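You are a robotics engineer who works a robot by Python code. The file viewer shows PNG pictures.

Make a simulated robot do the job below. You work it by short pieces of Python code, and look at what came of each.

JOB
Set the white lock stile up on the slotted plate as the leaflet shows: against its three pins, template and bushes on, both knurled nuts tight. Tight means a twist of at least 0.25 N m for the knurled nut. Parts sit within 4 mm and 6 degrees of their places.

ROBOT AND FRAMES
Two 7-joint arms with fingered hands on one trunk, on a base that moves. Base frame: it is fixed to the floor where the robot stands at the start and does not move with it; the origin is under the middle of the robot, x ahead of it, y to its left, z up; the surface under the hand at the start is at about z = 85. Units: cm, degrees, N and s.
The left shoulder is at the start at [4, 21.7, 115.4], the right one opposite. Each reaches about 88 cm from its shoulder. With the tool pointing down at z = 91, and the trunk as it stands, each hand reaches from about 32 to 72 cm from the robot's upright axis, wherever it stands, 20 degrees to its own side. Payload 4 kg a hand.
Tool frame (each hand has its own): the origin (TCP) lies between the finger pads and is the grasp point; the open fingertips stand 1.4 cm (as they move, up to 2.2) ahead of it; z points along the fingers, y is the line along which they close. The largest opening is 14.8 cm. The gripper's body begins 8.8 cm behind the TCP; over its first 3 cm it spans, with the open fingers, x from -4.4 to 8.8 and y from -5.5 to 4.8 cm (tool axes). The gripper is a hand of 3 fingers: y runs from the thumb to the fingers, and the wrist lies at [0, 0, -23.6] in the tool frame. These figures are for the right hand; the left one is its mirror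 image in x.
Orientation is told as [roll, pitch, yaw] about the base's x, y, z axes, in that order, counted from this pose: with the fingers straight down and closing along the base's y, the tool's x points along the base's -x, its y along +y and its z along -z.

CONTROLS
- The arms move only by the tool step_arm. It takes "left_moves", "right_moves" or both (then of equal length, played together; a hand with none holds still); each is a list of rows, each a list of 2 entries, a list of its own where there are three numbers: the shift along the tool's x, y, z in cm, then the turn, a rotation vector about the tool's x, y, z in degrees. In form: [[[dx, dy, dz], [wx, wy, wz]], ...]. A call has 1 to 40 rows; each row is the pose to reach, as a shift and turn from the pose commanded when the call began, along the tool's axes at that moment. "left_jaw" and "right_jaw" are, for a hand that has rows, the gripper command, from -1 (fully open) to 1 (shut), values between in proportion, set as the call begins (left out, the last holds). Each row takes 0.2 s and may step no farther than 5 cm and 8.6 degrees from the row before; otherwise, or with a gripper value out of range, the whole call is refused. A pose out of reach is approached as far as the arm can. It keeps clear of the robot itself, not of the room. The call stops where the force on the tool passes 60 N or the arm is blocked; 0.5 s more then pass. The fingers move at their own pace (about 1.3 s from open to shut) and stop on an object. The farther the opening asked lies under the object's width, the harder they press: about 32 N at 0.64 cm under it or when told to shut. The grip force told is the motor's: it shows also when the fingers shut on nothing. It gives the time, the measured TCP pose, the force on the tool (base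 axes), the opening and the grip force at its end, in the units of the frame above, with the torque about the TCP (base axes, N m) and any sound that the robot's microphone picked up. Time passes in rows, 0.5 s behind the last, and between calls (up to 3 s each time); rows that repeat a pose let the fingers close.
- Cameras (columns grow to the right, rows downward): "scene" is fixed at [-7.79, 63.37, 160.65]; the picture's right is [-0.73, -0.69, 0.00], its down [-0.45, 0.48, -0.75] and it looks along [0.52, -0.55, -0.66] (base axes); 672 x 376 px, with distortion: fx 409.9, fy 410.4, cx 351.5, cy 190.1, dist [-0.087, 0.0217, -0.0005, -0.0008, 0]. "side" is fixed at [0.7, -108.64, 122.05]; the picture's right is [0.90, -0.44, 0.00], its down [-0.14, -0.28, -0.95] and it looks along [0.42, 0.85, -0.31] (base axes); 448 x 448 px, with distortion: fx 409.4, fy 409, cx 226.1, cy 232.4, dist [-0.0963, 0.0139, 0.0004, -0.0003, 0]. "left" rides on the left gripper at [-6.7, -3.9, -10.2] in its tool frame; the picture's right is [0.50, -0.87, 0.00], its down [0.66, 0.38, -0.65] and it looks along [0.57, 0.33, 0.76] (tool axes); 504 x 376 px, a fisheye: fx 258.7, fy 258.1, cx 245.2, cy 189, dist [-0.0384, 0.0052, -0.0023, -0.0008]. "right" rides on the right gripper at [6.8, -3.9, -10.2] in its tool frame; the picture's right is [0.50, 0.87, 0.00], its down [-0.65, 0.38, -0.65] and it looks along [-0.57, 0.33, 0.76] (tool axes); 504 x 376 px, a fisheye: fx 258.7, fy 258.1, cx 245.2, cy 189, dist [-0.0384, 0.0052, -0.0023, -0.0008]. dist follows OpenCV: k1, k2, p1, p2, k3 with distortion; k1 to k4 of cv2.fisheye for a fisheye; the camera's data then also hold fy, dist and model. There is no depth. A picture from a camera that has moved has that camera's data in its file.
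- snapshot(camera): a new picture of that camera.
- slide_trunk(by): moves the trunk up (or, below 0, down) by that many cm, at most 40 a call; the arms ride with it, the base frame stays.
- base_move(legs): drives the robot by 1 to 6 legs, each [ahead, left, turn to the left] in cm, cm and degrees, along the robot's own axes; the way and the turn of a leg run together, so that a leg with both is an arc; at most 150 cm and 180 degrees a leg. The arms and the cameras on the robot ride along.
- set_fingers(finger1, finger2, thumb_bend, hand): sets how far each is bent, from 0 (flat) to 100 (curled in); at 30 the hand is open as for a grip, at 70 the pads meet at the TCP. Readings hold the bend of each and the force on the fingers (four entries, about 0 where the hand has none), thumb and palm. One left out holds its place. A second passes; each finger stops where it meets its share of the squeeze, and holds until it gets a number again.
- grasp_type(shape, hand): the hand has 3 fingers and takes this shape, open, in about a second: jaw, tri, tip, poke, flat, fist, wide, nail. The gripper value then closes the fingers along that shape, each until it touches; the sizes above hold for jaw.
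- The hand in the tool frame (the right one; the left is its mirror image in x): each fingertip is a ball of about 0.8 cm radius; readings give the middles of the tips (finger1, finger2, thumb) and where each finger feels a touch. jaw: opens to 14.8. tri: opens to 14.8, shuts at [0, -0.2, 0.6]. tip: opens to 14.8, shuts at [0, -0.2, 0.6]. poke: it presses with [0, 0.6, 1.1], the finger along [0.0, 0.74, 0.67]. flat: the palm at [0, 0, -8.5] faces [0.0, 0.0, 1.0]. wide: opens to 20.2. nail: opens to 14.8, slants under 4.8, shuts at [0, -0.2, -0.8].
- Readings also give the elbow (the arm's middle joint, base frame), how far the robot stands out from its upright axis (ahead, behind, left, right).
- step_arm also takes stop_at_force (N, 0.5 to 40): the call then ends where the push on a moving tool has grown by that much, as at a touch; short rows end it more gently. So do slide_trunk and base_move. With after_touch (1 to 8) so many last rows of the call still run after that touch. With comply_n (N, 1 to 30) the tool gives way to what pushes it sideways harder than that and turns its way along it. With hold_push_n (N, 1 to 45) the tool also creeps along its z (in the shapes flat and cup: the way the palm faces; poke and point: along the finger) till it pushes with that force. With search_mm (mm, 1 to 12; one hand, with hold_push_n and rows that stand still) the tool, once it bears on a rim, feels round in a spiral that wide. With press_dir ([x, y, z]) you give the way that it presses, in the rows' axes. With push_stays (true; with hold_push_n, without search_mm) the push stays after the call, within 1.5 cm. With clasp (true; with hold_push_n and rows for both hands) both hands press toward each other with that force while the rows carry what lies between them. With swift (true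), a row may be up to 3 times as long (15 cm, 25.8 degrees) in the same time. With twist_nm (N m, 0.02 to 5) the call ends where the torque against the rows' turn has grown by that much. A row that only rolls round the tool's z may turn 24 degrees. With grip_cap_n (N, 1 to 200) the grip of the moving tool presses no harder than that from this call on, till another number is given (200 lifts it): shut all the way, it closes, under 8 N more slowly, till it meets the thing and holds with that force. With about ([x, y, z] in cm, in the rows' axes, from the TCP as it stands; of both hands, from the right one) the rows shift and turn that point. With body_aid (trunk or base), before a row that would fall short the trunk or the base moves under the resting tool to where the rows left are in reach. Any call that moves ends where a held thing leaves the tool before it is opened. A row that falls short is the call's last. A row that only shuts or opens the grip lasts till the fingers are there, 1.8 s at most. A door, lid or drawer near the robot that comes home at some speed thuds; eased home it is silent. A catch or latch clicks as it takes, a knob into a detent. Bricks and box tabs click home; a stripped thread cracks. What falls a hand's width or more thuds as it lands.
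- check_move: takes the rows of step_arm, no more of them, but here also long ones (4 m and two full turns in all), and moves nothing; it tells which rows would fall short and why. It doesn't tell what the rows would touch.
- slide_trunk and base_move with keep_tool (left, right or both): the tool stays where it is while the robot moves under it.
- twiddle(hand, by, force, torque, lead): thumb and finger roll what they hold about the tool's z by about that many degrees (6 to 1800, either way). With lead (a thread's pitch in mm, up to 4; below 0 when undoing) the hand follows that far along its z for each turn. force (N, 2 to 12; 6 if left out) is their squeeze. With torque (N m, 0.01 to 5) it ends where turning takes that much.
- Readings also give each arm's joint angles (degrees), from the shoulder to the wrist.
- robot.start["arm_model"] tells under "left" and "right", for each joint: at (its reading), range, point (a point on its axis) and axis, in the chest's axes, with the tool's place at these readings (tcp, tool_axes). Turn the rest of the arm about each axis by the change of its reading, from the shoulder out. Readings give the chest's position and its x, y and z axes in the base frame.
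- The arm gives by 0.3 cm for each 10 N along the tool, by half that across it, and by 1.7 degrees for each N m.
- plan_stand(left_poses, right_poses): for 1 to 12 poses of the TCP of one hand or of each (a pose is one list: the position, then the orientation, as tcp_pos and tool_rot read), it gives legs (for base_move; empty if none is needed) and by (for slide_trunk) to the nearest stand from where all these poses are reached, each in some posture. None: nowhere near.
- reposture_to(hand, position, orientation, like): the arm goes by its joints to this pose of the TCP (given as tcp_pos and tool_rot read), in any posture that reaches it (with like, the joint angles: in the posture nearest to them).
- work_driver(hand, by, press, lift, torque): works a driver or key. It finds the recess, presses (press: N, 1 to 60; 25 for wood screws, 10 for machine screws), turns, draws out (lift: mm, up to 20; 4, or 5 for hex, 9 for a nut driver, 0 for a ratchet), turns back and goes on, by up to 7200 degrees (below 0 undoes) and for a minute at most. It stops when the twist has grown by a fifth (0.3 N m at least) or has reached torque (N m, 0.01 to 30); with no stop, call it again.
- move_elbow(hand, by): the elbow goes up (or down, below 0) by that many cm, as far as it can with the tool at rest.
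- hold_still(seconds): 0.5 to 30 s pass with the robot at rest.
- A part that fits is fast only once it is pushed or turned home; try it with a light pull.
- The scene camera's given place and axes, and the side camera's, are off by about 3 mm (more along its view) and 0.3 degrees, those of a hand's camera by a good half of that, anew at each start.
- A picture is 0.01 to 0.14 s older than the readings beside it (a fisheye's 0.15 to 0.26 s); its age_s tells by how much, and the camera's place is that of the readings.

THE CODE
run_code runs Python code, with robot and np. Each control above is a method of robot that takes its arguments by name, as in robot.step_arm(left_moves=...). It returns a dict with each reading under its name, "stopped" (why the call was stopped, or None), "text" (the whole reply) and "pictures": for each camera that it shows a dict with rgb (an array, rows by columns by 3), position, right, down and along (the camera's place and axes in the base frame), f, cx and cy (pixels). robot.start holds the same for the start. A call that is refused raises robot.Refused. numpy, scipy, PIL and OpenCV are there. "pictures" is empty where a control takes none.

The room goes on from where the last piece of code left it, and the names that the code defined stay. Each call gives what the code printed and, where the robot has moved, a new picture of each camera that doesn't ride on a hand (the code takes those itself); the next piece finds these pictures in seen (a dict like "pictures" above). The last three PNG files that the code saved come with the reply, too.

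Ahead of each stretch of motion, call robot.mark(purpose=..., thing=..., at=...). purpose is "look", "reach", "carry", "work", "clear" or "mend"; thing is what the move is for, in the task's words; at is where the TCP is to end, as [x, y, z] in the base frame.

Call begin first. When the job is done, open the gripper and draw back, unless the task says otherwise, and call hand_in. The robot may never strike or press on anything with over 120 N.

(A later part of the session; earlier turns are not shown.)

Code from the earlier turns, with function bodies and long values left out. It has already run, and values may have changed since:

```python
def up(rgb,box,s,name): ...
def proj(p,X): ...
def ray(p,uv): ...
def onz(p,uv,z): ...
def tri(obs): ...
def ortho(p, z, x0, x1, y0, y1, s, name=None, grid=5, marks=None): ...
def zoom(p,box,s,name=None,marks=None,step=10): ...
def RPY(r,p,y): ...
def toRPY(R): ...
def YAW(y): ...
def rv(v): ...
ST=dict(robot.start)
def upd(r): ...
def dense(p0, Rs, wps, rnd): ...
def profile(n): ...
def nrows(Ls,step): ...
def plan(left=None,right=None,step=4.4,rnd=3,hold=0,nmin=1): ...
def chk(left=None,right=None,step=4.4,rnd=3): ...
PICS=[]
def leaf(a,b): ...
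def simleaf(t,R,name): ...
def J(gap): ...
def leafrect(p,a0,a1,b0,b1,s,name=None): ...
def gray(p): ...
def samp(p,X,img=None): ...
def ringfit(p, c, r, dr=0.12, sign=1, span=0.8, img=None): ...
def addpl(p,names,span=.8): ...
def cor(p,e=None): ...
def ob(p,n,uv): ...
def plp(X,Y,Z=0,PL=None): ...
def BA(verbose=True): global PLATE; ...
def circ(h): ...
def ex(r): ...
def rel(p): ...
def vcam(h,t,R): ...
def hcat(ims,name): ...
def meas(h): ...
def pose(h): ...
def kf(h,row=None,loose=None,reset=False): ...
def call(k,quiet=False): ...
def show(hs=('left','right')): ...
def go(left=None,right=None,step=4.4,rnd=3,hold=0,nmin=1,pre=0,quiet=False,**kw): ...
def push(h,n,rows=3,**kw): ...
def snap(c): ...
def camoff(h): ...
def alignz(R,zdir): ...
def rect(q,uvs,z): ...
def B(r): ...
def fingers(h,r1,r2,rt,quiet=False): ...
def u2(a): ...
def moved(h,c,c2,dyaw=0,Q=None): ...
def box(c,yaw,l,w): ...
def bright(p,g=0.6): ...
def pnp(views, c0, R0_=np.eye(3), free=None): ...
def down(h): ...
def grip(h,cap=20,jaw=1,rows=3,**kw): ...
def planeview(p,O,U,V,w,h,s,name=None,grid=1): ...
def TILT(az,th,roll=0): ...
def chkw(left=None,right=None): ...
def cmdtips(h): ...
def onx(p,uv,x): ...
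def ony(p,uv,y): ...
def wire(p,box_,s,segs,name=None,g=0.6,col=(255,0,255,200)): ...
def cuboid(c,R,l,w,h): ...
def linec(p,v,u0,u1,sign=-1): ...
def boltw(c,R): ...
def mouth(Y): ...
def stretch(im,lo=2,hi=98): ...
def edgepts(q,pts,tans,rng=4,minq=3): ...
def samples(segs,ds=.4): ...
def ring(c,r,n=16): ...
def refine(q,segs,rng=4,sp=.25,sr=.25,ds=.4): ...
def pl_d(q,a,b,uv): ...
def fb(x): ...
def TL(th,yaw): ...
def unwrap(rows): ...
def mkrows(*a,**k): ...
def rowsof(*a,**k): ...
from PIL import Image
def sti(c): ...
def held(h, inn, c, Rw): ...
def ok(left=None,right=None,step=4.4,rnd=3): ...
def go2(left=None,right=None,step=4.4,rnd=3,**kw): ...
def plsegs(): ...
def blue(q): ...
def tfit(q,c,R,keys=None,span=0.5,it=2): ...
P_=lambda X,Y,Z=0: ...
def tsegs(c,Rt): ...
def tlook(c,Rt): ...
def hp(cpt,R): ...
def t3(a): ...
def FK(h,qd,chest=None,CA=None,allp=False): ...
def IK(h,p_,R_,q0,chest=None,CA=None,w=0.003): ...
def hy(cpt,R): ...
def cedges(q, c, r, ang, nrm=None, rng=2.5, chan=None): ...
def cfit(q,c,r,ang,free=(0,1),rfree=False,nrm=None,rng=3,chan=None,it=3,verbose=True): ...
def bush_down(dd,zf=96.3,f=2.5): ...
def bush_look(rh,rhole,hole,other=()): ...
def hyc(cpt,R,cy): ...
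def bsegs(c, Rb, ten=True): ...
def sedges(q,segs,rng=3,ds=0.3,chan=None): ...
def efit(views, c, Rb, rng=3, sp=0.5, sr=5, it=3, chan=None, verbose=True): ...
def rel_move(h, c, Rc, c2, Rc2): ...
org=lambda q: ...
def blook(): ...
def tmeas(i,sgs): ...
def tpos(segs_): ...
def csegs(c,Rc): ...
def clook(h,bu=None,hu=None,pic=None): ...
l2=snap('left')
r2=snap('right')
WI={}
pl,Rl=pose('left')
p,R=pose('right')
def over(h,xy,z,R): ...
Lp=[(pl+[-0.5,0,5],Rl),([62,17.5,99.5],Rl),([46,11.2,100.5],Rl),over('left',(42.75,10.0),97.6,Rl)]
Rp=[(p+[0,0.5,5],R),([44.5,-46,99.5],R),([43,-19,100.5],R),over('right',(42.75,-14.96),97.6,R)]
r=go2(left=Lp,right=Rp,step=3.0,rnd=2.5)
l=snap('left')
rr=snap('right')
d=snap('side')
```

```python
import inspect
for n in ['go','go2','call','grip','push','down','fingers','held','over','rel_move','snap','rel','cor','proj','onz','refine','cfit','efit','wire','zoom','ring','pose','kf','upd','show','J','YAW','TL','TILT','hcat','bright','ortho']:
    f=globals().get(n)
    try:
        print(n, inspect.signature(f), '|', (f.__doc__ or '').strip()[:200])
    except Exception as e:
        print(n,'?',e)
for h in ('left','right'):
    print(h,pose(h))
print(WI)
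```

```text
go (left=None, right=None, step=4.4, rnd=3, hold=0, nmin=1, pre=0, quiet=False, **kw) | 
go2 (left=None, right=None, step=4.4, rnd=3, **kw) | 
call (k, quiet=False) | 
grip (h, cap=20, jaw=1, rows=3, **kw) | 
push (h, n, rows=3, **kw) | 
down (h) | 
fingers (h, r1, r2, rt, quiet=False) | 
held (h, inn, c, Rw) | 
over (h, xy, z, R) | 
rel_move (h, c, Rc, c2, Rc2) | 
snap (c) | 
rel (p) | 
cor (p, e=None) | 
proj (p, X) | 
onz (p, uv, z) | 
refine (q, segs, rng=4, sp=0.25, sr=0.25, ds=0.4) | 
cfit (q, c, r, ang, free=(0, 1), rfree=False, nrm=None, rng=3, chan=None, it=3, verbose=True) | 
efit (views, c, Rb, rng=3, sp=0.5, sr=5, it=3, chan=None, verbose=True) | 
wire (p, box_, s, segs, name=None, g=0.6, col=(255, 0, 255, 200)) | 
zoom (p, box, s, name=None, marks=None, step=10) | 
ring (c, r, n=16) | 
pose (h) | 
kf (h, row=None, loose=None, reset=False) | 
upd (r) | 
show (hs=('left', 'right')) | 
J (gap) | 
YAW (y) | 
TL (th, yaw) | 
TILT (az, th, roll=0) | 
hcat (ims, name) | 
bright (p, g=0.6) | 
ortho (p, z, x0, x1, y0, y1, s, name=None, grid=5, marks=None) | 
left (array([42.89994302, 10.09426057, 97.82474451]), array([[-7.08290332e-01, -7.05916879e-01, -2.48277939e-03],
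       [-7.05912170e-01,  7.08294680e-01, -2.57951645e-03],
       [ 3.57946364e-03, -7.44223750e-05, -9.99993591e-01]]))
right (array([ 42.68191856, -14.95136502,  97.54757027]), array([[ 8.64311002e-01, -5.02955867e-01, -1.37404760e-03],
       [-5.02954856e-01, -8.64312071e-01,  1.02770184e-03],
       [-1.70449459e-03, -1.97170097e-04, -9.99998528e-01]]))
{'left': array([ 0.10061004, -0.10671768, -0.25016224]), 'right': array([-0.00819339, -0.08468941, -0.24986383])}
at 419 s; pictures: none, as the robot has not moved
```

```python
l=snap('left'); rr=snap('right'); sc=snap('scene'); sd=snap('side')
from PIL import Image
a=zoom(l,(195,125,305,235),7); b=zoom(rr,(190,120,300,230),7)
hcat([a,b],'w.png')
hcat([Image.fromarray(l['rgb']),Image.fromarray(rr['rgb'])],'f.png')
print(l['position'],l['along'],rr['position'],rr['along'])
import dis
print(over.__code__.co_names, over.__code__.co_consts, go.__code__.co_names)
```

```text
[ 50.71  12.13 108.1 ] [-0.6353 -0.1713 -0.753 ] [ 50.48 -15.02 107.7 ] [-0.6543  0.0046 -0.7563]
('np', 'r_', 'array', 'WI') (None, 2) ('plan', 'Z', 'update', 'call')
at 419 s; pictures: w.png, f.png
```

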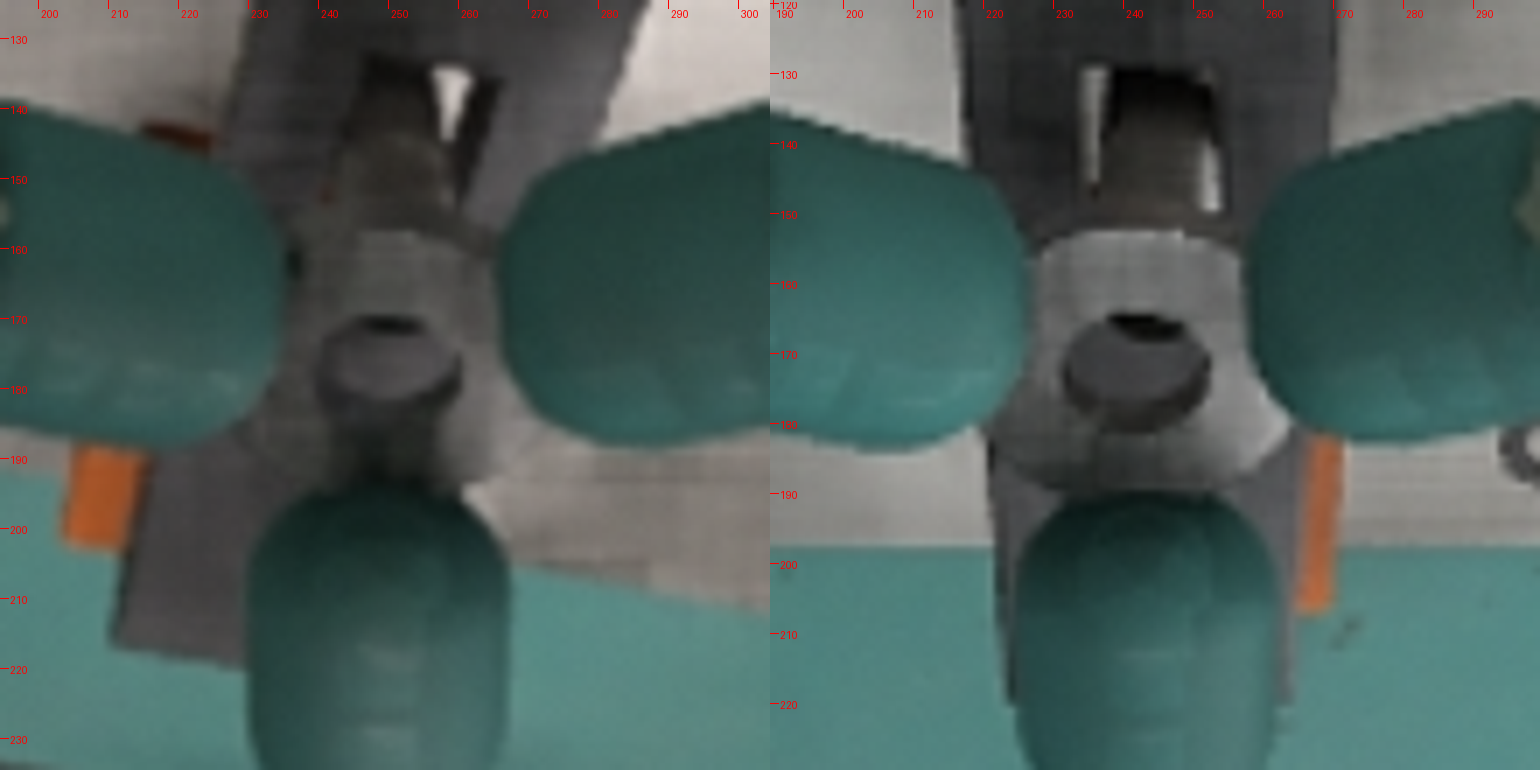

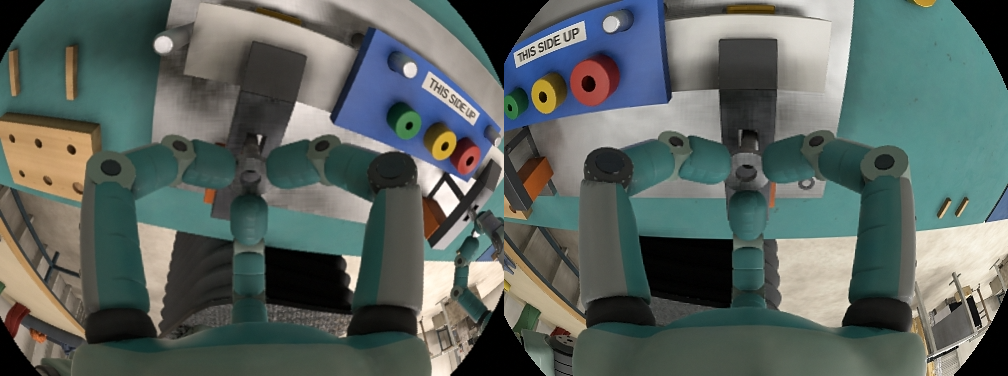

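```python
a=zoom(rr,(260,140,350,230),7)
b=zoom(sc,(280,120,460,270),5)
hcat([a,b],'w.png')
print(onz(rel(rr) if False else rr,(302,183),88.85))
```

```text
[ 34.93996535 -20.36347975  88.85      ]
at 419 s; pictures: w.png
```

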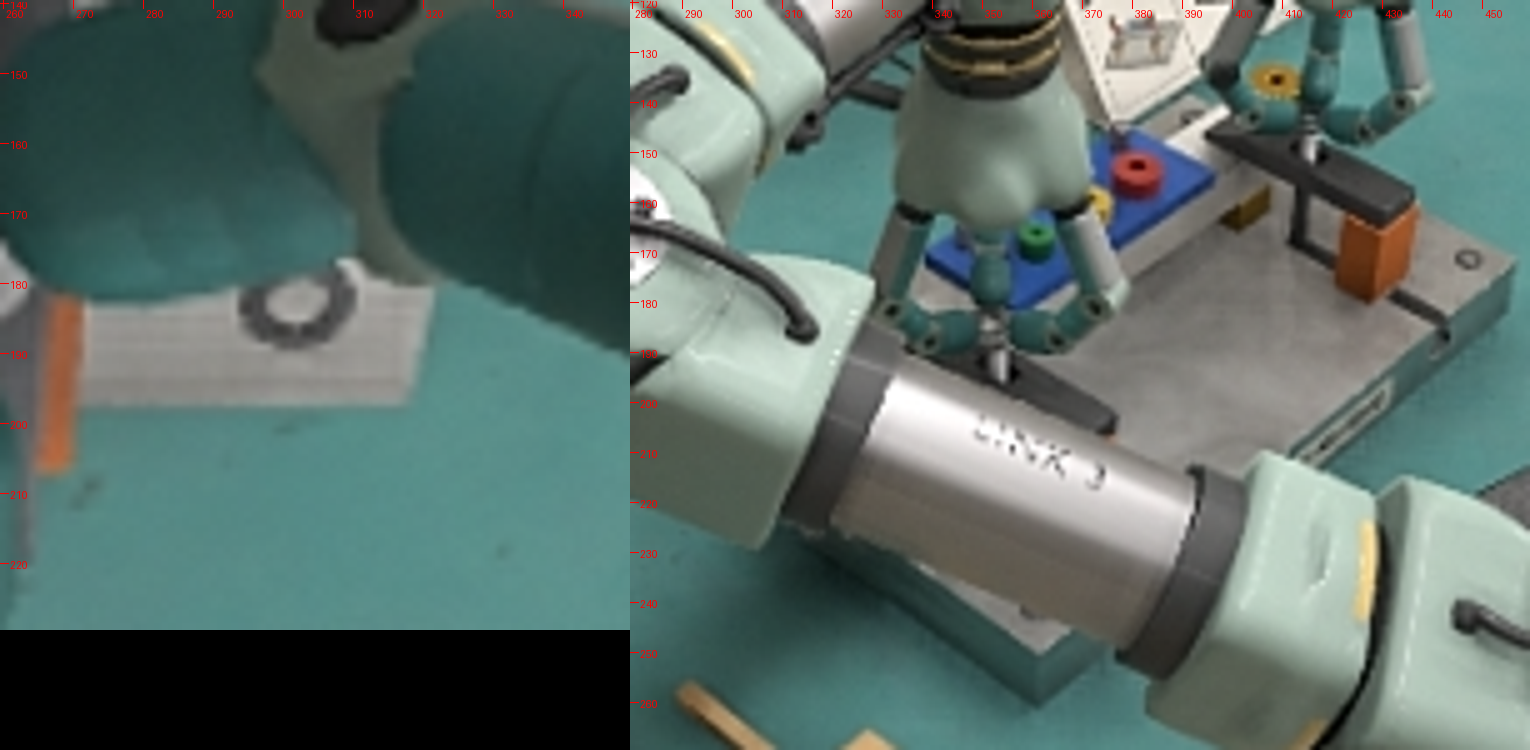

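```python
pl_,Rl=pose('left'); pr_,Rr=pose('right')
tl=pl_+np.array([-0.03,0,-0.65]); tr=pr_+np.array([0,-0.08,-0.40])
robot.mark(purpose='carry',thing='washers',at=[42.8,10.05,95.5])
r=go(left=[(tl,Rl)],right=[(tr,Rr)],hold=1,stop_at_force=2.0)
l=snap('left'); rr=snap('right'); sc=snap('scene'); sd=snap('side')
a=zoom(l,(195,125,305,235),7); b=zoom(rr,(190,120,300,230),7)
hcat([a,b],'w.png')
```

```text
left_touch [[-1.21, 0.2, -0.16], [1.08, 0.63, -0.07], [-0.24, -1.37, -0.1]]
   right_touch [[1.27, 0.41, -0.11], [-1.16, 0.27, -0.23], [-0.28, -1.48, -0.18]]
left est [42.85 10.06 97.19] [-0.   0.2 44.9] pos [42.81, 10.01, 97.21] F [0.4, 0.3, -0.4] T [0.01, 0.01, -0.03] gap 1.97 grip 5.2
   tips [[-1.54, 0.8, -0.92], [1.54, 0.74, -0.84], [-0.06, -1.81, -0.93]] ff [3.2, 3.0, 0.0, 0.0, 3.9, 0.0] q [118.5, 48.5, -101.2, 116.8, -104.5, 110.7, 0.3] elb [35.52, 37.26, 119.56]
right est [ 42.65 -14.99  97.07] [-0.000e+00 -1.000e-01  1.498e+02] pos [42.61, -14.94, 96.98] F [1.0, -1.0, 0.4] T [0.0, 0.01, -0.01] gap 1.99 grip 5.0
   tips [[1.44, 0.72, -0.78], [-1.44, 0.86, -0.89], [-0.02, -1.86, -0.83]] ff [2.3, 2.6, 0.1, 0.0, 3.6, 0.0] q [114.7, 14.4, -100.6, 92.4, -98.3, 102.7, -31.7] elb [25.82, -37.62, 121.95]
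at 420 s; pictures: scene, side, w.png
```

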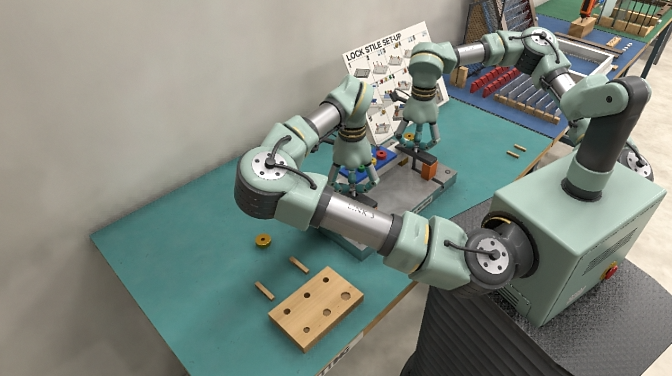

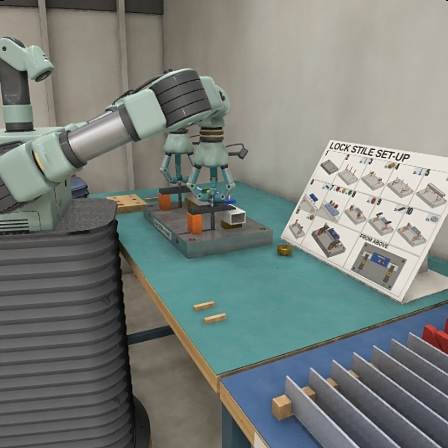

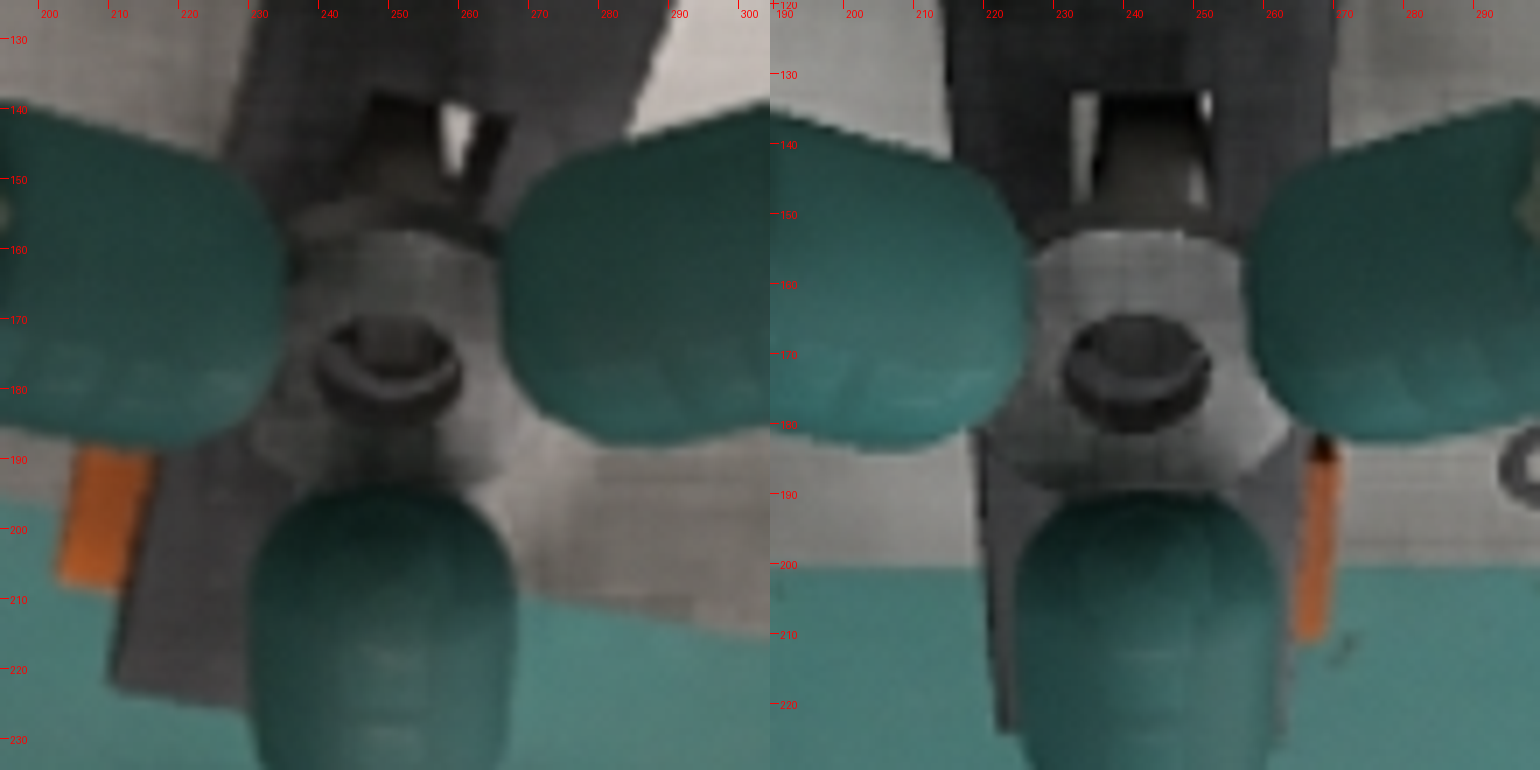

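```python
pl_,Rl=pose('left'); pr_,Rr=pose('right')
L=[(np.array([pl_[0]-0.06,pl_[1]-0.03,pl_[2]-0.15]),Rl),(np.array([pl_[0]-0.06,pl_[1]-0.03,96.5]),Rl),(np.array([pl_[0]-0.06,pl_[1]-0.03,95.55]),Rl)]
Rr_=[(np.array([pr_[0]-0.03,pr_[1]-0.01,pr_[2]-0.1]),Rr),(np.array([pr_[0]-0.03,pr_[1]-0.01,96.5]),Rr),(np.array([pr_[0]-0.03,pr_[1]-0.01,95.55]),Rr)]
r=go(left=L,right=Rr_,step=0.2,rnd=0,stop_at_force=2.5)
print(r['stopped'])
l=snap('left'); rr=snap('right')
a=zoom(l,(195,125,305,235),7); b=zoom(rr,(190,120,300,230),7)
hcat([a,b],'w.png')
```

```text
STOPPED stopped in row 4 (left hand): the force on the tool changed by as much as was asked; the commanded pose now li
   left_touch [[-1.24, 0.21, -0.2], [0.99, 0.64, -0.21], [-0.23, -1.26, -0.21]]
   right_touch [[1.11, 0.42, -0.18], [-1.24, 0.18, -0.16], [-0.31, -1.34, -0.14]]
left est [42.84 10.07 97.  ] [-0.   0.3 44.9] pos [42.83, 10.11, 97.0] F [-0.6, 0.4, 0.0] T [0.01, -0.01, 0.06] gap 1.98 grip 4.8
   tips [[-1.54, 0.8, -0.92], [1.5, 0.89, -0.87], [-0.06, -1.81, -0.93]] ff [3.3, 3.0, 0.0, 0.0, 3.7, 0.0] q [118.2, 48.7, -101.1, 117.2, -104.7, 110.5, 0.6] elb [35.35, 37.1, 119.06]
right est [ 42.65 -15.05  96.78] [-0.000e+00 -1.000e-01  1.498e+02] pos [42.66, -15.15, 96.78] F [-0.6, -0.1, -0.2] T [0.0, 0.02, 0.02] gap 2.03 grip 5.0
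   tips [[1.54, 0.85, -0.84], [-1.41, 0.71, -0.93], [0.0, -1.91, -0.87]] ff [2.6, 3.2, 0.0, 0.1, 3.8, 0.0] q [114.5, 14.5, -100.7, 92.4, -98.4, 102.5, -31.8] elb [26.21, -37.8, 121.94]
stopped in row 4 (left hand): the force on the tool changed by as much as was asked; the commanded pose now lies on the row's line, as far along as the tool got
at 421 s; pictures: scene, side, w.png
```

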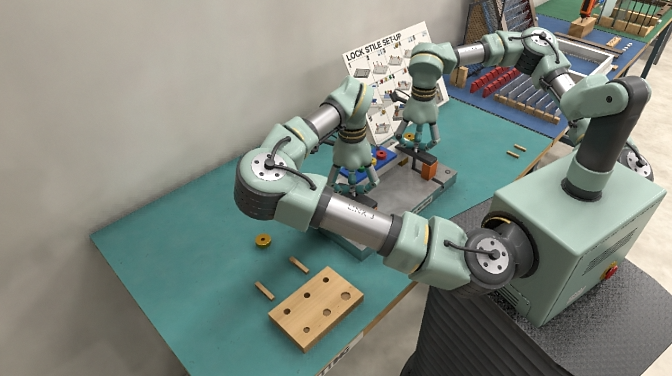

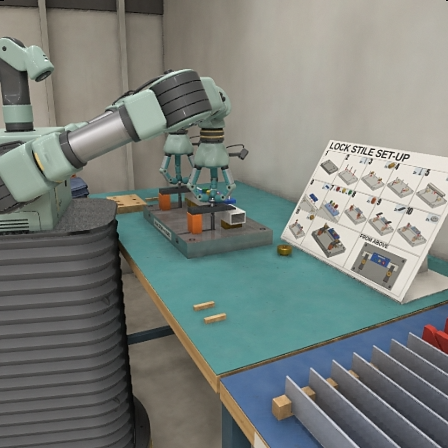

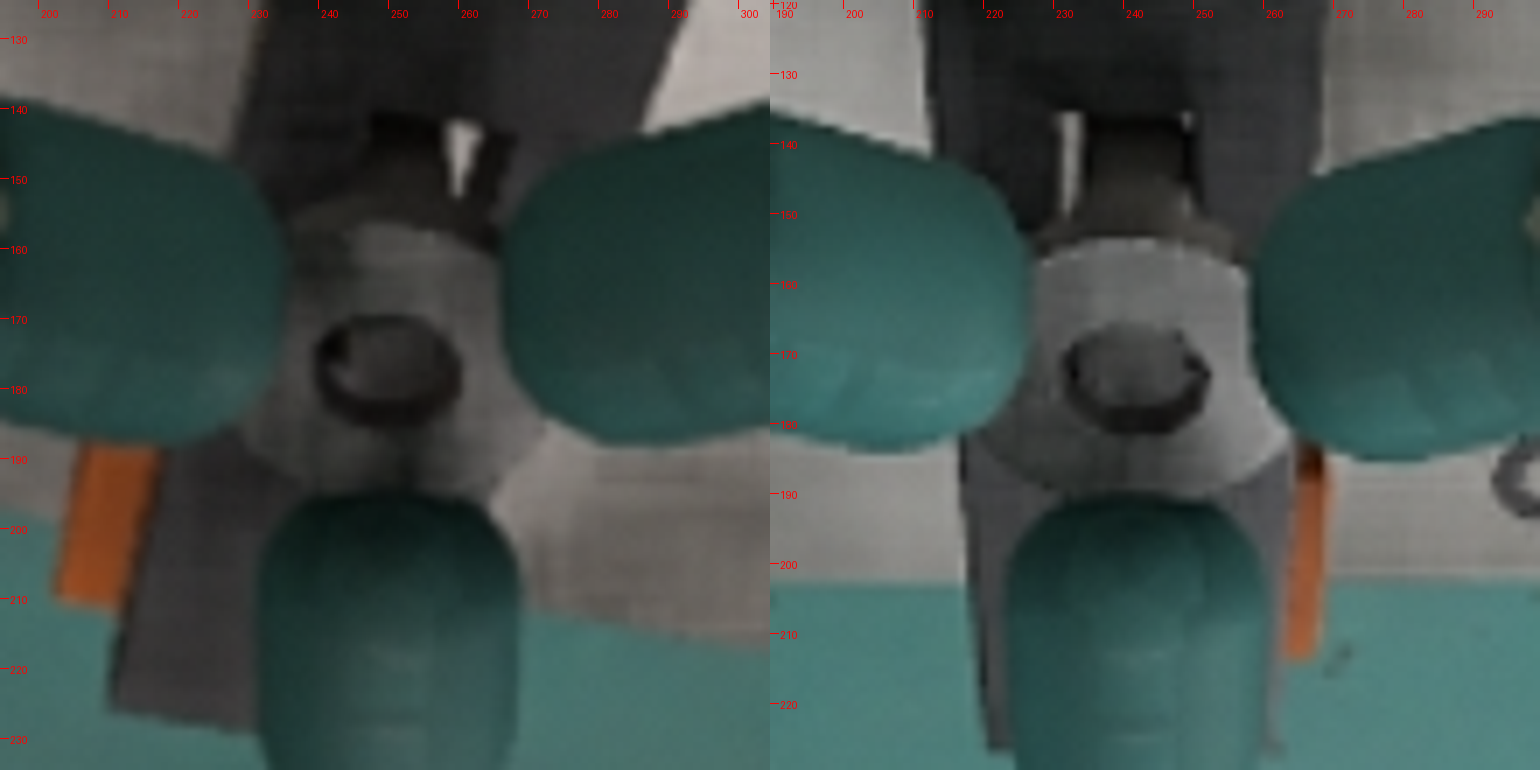

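```python
pl_,Rl=pose('left'); pr_,Rr=pose('right')
x,y=pl_[0]-0.17,pl_[1]-0.09
L=[(np.array([x,y,97.08]),Rl),(np.array([x,y,96.9]),Rl),(np.array([x,y,96.5]),Rl),(np.array([x,y,95.55]),Rl)]
x2,y2=pr_[0],pr_[1]+0.03
Rr_=[(np.array([x2,y2,96.65]),Rr),(np.array([x2,y2,96.5]),Rr),(np.array([x2,y2,96.2]),Rr),(np.array([x2,y2,95.55]),Rr)]
r=go(left=L,right=Rr_,step=0.2,rnd=0,stop_at_force=2.5)
print(r['stopped'])
l=snap('left'); rr=snap('right')
a=zoom(l,(195,125,305,235),7); b=zoom(rr,(190,120,300,230),7)
hcat([a,b],'w.png')
```

```text
STOPPED stopped in row 4 (left hand): the force on the tool changed by as much as was asked; the commanded pose now li
   left_touch [[-1.2, 0.33, -0.11], [0.88, 0.59, -0.12], [-0.16, -1.34, -0.2]]
   right_touch [[1.12, 0.4, -0.23], [-1.1, 0.14, -0.22], [-0.22, -1.43, -0.16]]
left est [42.81 10.06 96.97] [-0.   0.3 44.9] pos [42.75, 10.03, 96.98] F [0.2, -0.3, -0.3] T [0.0, 0.0, -0.02] gap 1.98 grip 5.7
   tips [[-1.52, 0.8, -0.73], [1.55, 0.76, -0.91], [-0.06, -1.81, -0.93]] ff [3.3, 2.9, 0.0, 0.0, 3.0, 0.0] q [118.1, 48.5, -100.9, 117.5, -104.7, 110.5, 1.0] elb [35.77, 36.85, 119.32]
right est [ 42.58 -15.06  96.68] [-0.000e+00 -1.000e-01  1.498e+02] pos [42.4, -15.1, 96.68] F [0.2, 0.8, -0.2] T [0.0, -0.02, -0.02] gap 2.04 grip 5.3
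   tips [[1.54, 0.85, -0.84], [-1.41, 0.71, -0.93], [0.0, -1.91, -0.87]] ff [2.1, 2.5, 0.1, 0.0, 3.4, 0.0] q [114.4, 14.7, -100.7, 92.9, -98.5, 102.3, -31.4] elb [25.76, -37.87, 121.61]
stopped in row 4 (left hand): the force on the tool changed by as much as was asked; the commanded pose now lies on the row's line, as far along as the tool got
at 423 s; pictures: scene, side, w.png
```

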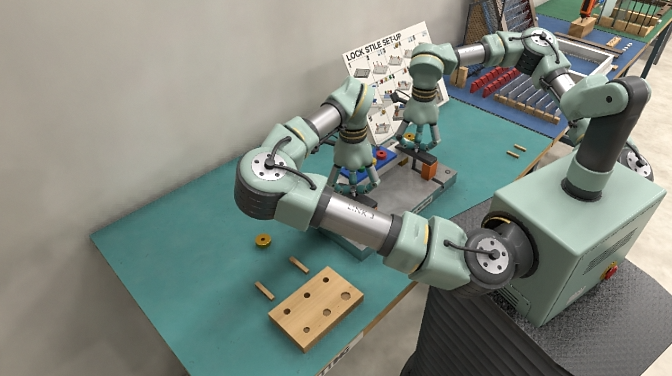

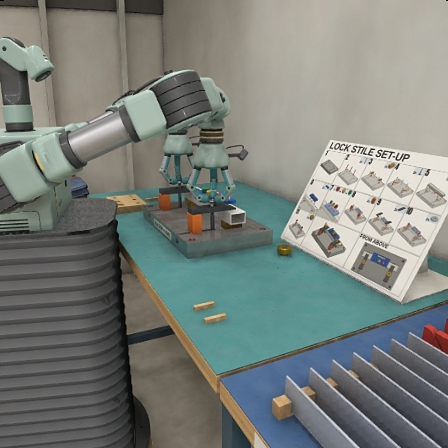

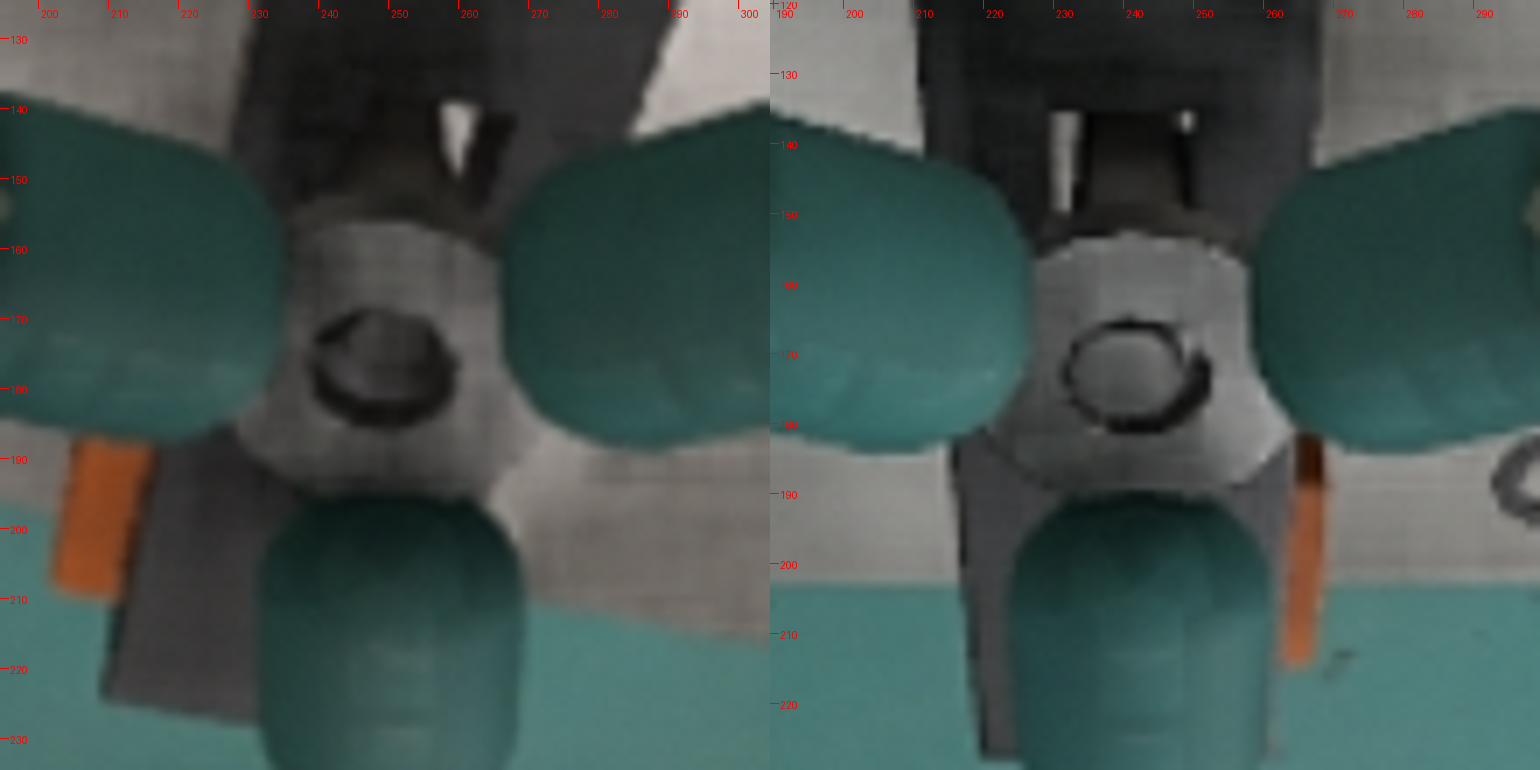

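```python
pl_,Rl=pose('left'); pr_,Rr=pose('right')
x,y=pl_[0]-0.13,pl_[1]-0.11
L=[(np.array([x+0.06,y+0.05,97.15]),Rl),(np.array([x,y,97.25]),Rl),(np.array([x,y,97.15]),Rl),(np.array([x,y,97.0]),Rl),(np.array([x,y,96.85]),Rl),(np.array([x,y,96.7]),Rl),(np.array([x,y,96.5]),Rl),(np.array([x,y,95.55]),Rl)]
x2,y2=pr_[0]+0.02,pr_[1]+0.06
Rr_=[(np.array([x2,y2,z]),Rr) for z in (96.55,96.4,96.25,96.1,95.95,95.8,95.65,95.55)]
r=go(left=L,right=Rr_,step=0.22,rnd=0,stop_at_force=2.5)
print(r['stopped'])
l=snap('left'); rr=snap('right')
a=zoom(l,(195,125,305,235),7); b=zoom(rr,(190,120,300,230),7)
hcat([a,b],'w.png')
```

```text
left_touch [[-1.02, 0.6, -0.18], [0.88, 0.72, -0.23], [-0.2, -1.27, -0.14]]
   right_touch [[1.11, 0.43, -0.17], [-1.05, 0.24, -0.2], [-0.3, -1.36, -0.22]]
left est [42.69  9.94 95.6 ] [-0.   0.3 44.9] pos [42.69, 9.91, 95.65] F [0.7, -0.3, 0.0] T [0.0, 0.02, -0.01] gap 1.99 grip 3.4
   tips [[-1.52, 0.8, -0.73], [1.46, 0.84, -0.91], [-0.06, -1.81, -0.93]] ff [3.7, 2.4, 0.0, 0.0, 2.7, 0.0] q [116.3, 48.8, -101.1, 118.6, -105.7, 108.9, 2.6] elb [35.86, 37.13, 118.47]
right est [ 42.6  -15.03  95.56] [-0.000e+00 -1.000e-01  1.498e+02] pos [42.59, -15.13, 95.57] F [-0.3, -0.7, -0.1] T [0.01, -0.03, -0.03] gap 2.04 grip 5.4
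   tips [[1.54, 0.85, -0.84], [-1.41, 0.71, -0.93], [0.0, -1.91, -0.87]] ff [2.2, 2.5, 0.1, 0.0, 3.3, 0.1] q [113.2, 14.8, -100.9, 93.9, -99.2, 101.2, -30.0] elb [26.37, -38.25, 121.01]
None
at 426 s; pictures: scene, side, w.png
```

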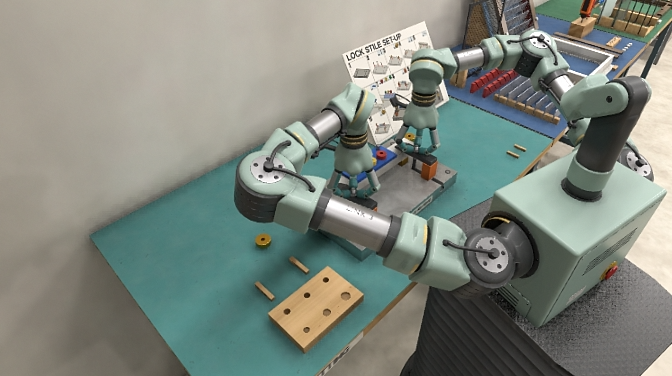

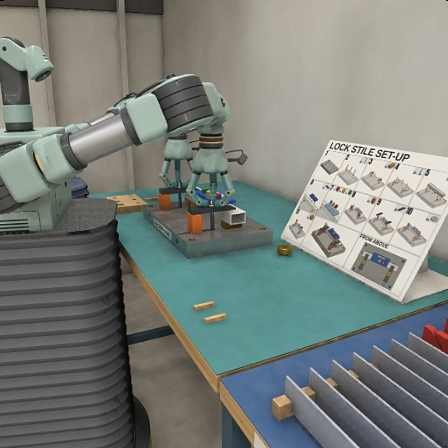

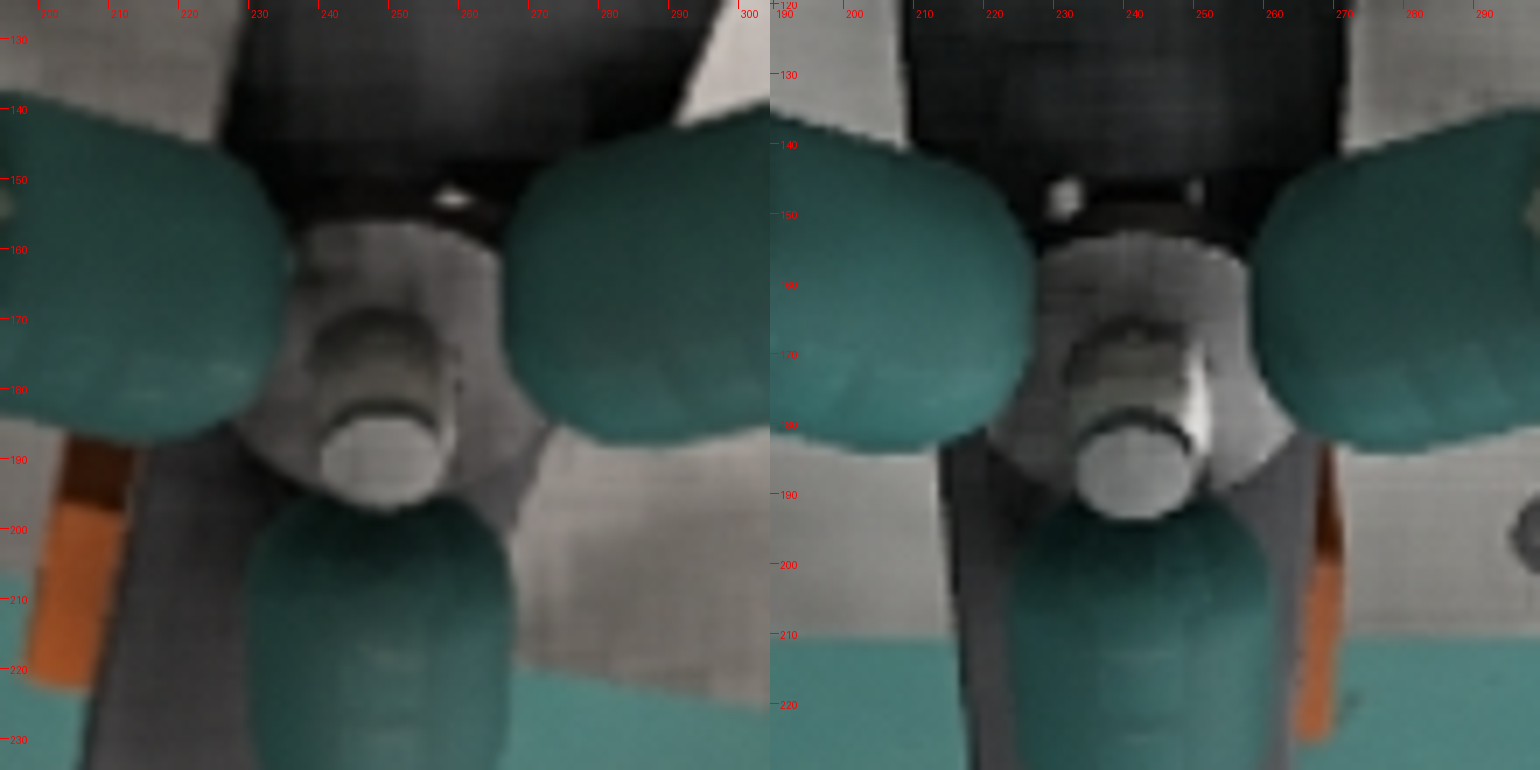

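```python
sc=snap('scene'); sd=snap('side')
a=zoom(sc,(243,222,283,258),14); b=zoom(sd,(268,234,304,266),16); c=zoom(sc,(393,122,429,154),16)
hcat([a,b,c],'n.png')
d=zoom(sd,(295,150,448,300),8,'leaf.png')
print([k for k in PICS.keys()] if isinstance(PICS,dict) else len(PICS))
```

```text
294
at 426 s; pictures: n.png, leaf.png
```

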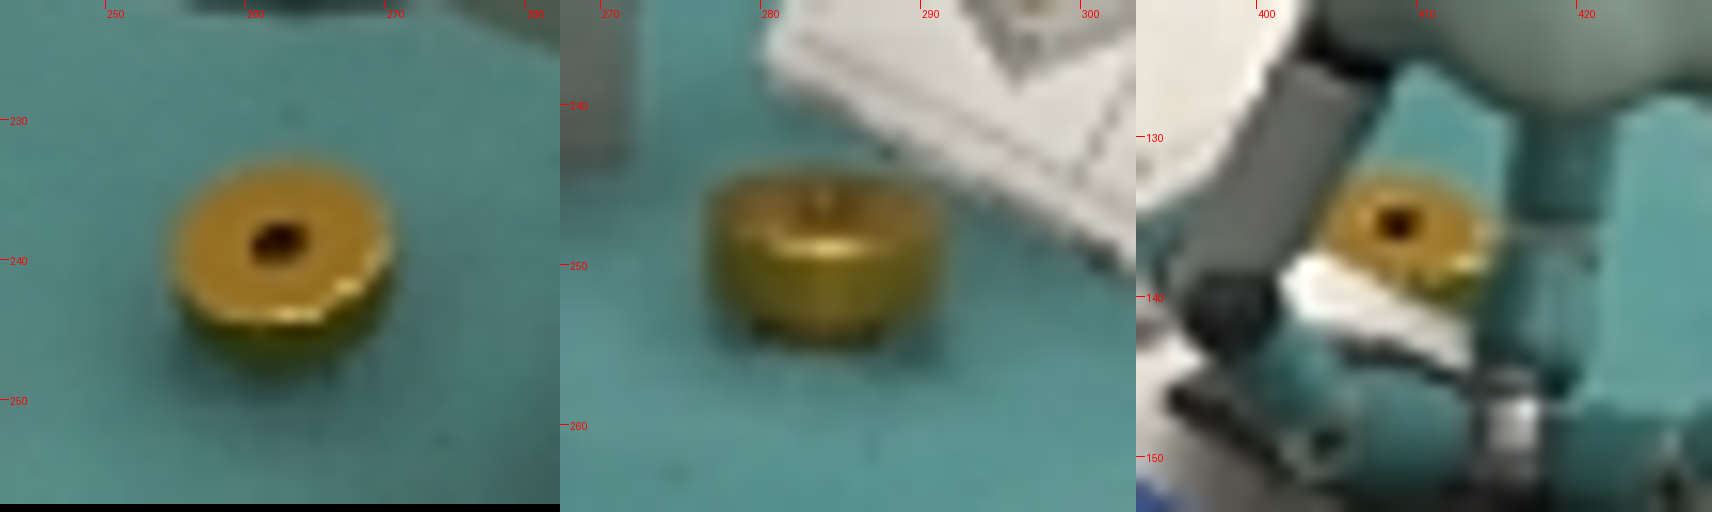

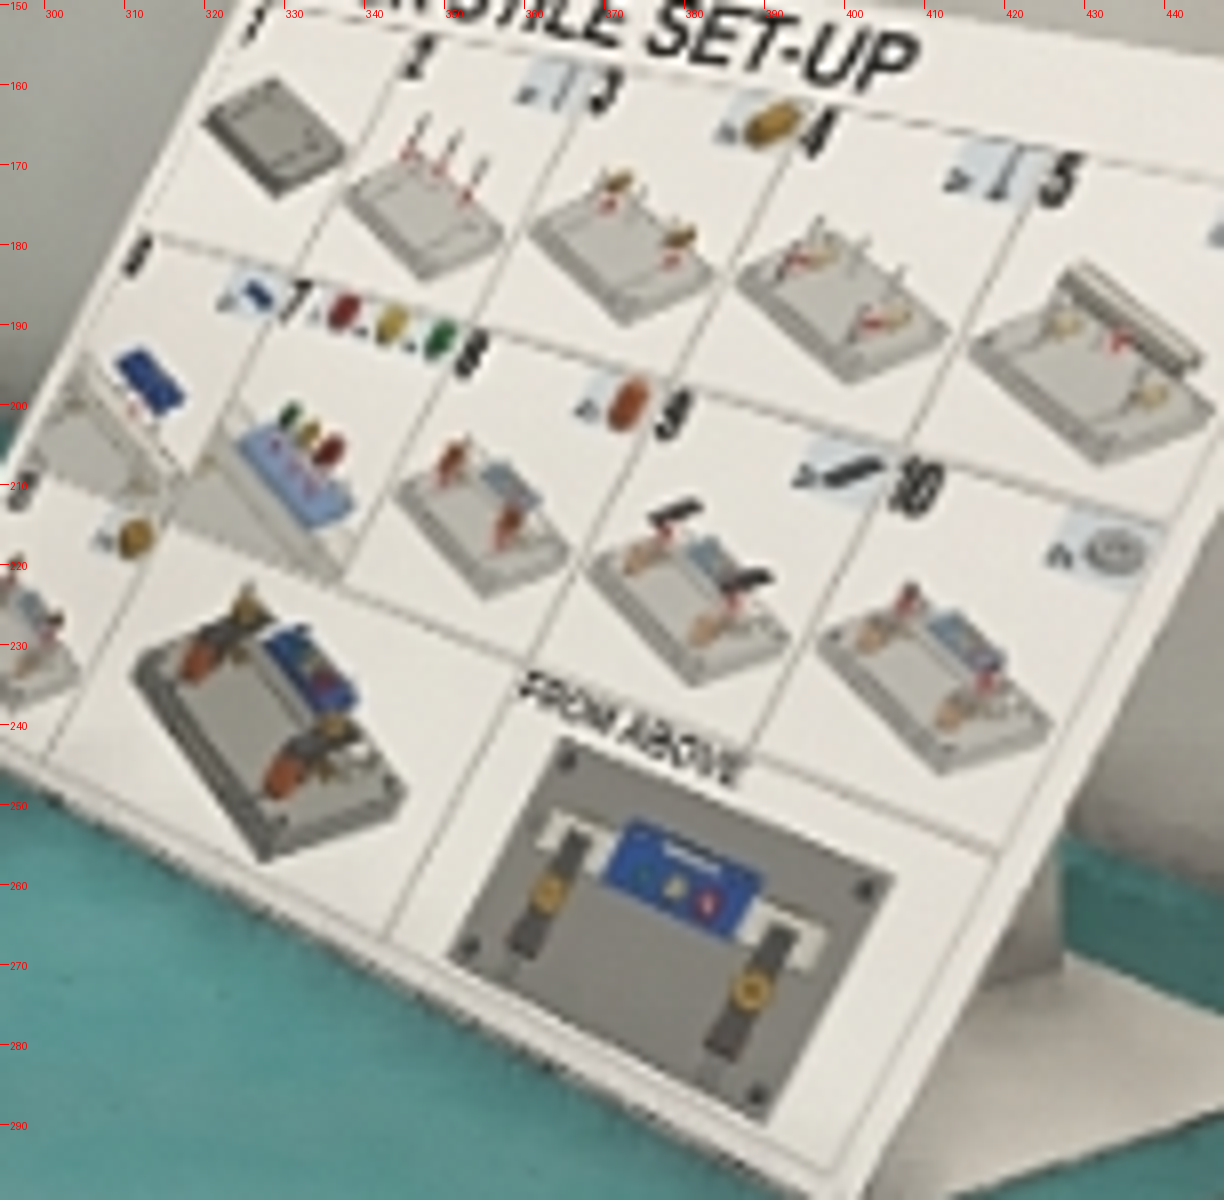

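```python
print(type(PICS[0]), PICS[0].keys() if isinstance(PICS[0],dict) else PICS[0][0])
for nm,c in (('L',np.array([54,30,86.5])),('R',np.array([55.5,-30,86.5]))):
    out=[]
    for i,p in enumerate(PICS):
        q=p if isinstance(p,dict) else p[-1]
        d=c-np.array(q['position']); dist=np.linalg.norm(d); ang=np.degrees(np.arccos(d@np.array(q['along'])/dist))
        if dist<45 and ang<50:
            uv=np.array(proj(q,c)).ravel()
            if 10<uv[0]<494 and 10<uv[1]<366: out.append((round(dist,1),i,round(ang),np.round(uv).tolist(),np.round(q['position'],1).tolist()))
    out.sort()
    print(nm)
    for o in out[:14]: print(o)
```

```text
<class 'dict'> dict_keys(['position', 'right', 'down', 'along', 'f', 'cx', 'cy', 'fy', 'dist', 'model', 'age_s', 'rgb', 'cam', 'id'])
L
(np.float64(22.0), 87, 31, [367.0, 126.0], [64.2, 21.8, 104.2])
(np.float64(22.1), 90, 31, [367.0, 126.0], [64.3, 21.8, 104.2])
(np.float64(26.1), 82, 34, [348.0, 81.0], [62.4, 21.9, 109.8])
(np.float64(26.1), 85, 34, [348.0, 81.0], [62.4, 21.9, 109.8])
(np.float64(26.4), 265, 40, [104.0, 296.0], [77.8, 22.4, 95.2])
(np.float64(26.4), 268, 40, [104.0, 296.0], [77.8, 22.4, 95.1])
(np.float64(26.7), 263, 38, [107.0, 288.0], [77.7, 22.4, 96.0])
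(np.float64(27.3), 270, 36, [111.0, 276.0], [77.8, 22.4, 97.5])
(np.float64(27.3), 273, 36, [111.0, 276.0], [77.8, 22.4, 97.5])
(np.float64(27.8), 34, 36, [94.0, 137.0], [54.4, 12.8, 108.3])
(np.float64(28.4), 260, 33, [115.0, 257.0], [77.8, 22.1, 99.9])
(np.float64(28.6), 30, 37, [95.0, 124.0], [54.7, 11.5, 108.3])
(np.float64(30.3), 249, 50, [42.0, 110.0], [48.9, 8.1, 106.8])
(np.float64(30.4), 68, 13, [250.0, 133.0], [66.6, 23.3, 113.3])
R
(np.float64(23.8), 78, 50, [35.0, 134.0], [41.5, -16.7, 100.4])
(np.float64(23.9), 76, 50, [33.0, 138.0], [42.2, -16.6, 101.2])
(np.float64(24.0), 77, 49, [36.0, 134.0], [41.3, -16.7, 100.7])
(np.float64(24.3), 75, 49, [38.0, 134.0], [42.1, -16.7, 101.8])
(np.float64(24.7), 74, 50, [38.0, 121.0], [41.4, -17.5, 102.4])
(np.float64(28.5), 245, 50, [425.0, 66.0], [48.8, -13.4, 108.7])
(np.float64(28.7), 246, 50, [426.0, 68.0], [49.0, -13.1, 108.7])
(np.float64(28.9), 248, 49, [423.0, 65.0], [48.9, -13.2, 109.1])
(np.float64(29.2), 243, 49, [424.0, 67.0], [48.9, -12.9, 109.2])
(np.float64(30.6), 31, 18, [165.0, 182.0], [35.3, -34.1, 109.1])
(np.float64(30.9), 221, 35, [392.0, 247.0], [39.3, -56.1, 90.1])
(np.float64(31.1), 222, 36, [391.0, 250.0], [39.2, -56.3, 89.8])
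(np.float64(32.1), 219, 34, [395.0, 213.0], [38.7, -56.2, 94.4])
(np.float64(33.8), 212, 35, [237.0, 346.0], [60.8, -10.0, 113.3])
at 426 s; pictures: none, as the robot has not moved
```

```python
def zc(q,c,half=30,s=8):
    uv=np.array(proj(q,np.array(c))).ravel()
    return zoom(q,(int(uv[0]-half),int(uv[1]-half),int(uv[0]+half),int(uv[1]+half)),s)
hcat([zc(PICS[i],[54,30,86.2],34,8) for i in (87,265,270)],'nl.png')
hcat([zc(PICS[i],[55.5,-30,86.2],34,8) for i in (31,221,245)],'nr.png')
```

```text
at 426 s; pictures: nl.png, nr.png
```

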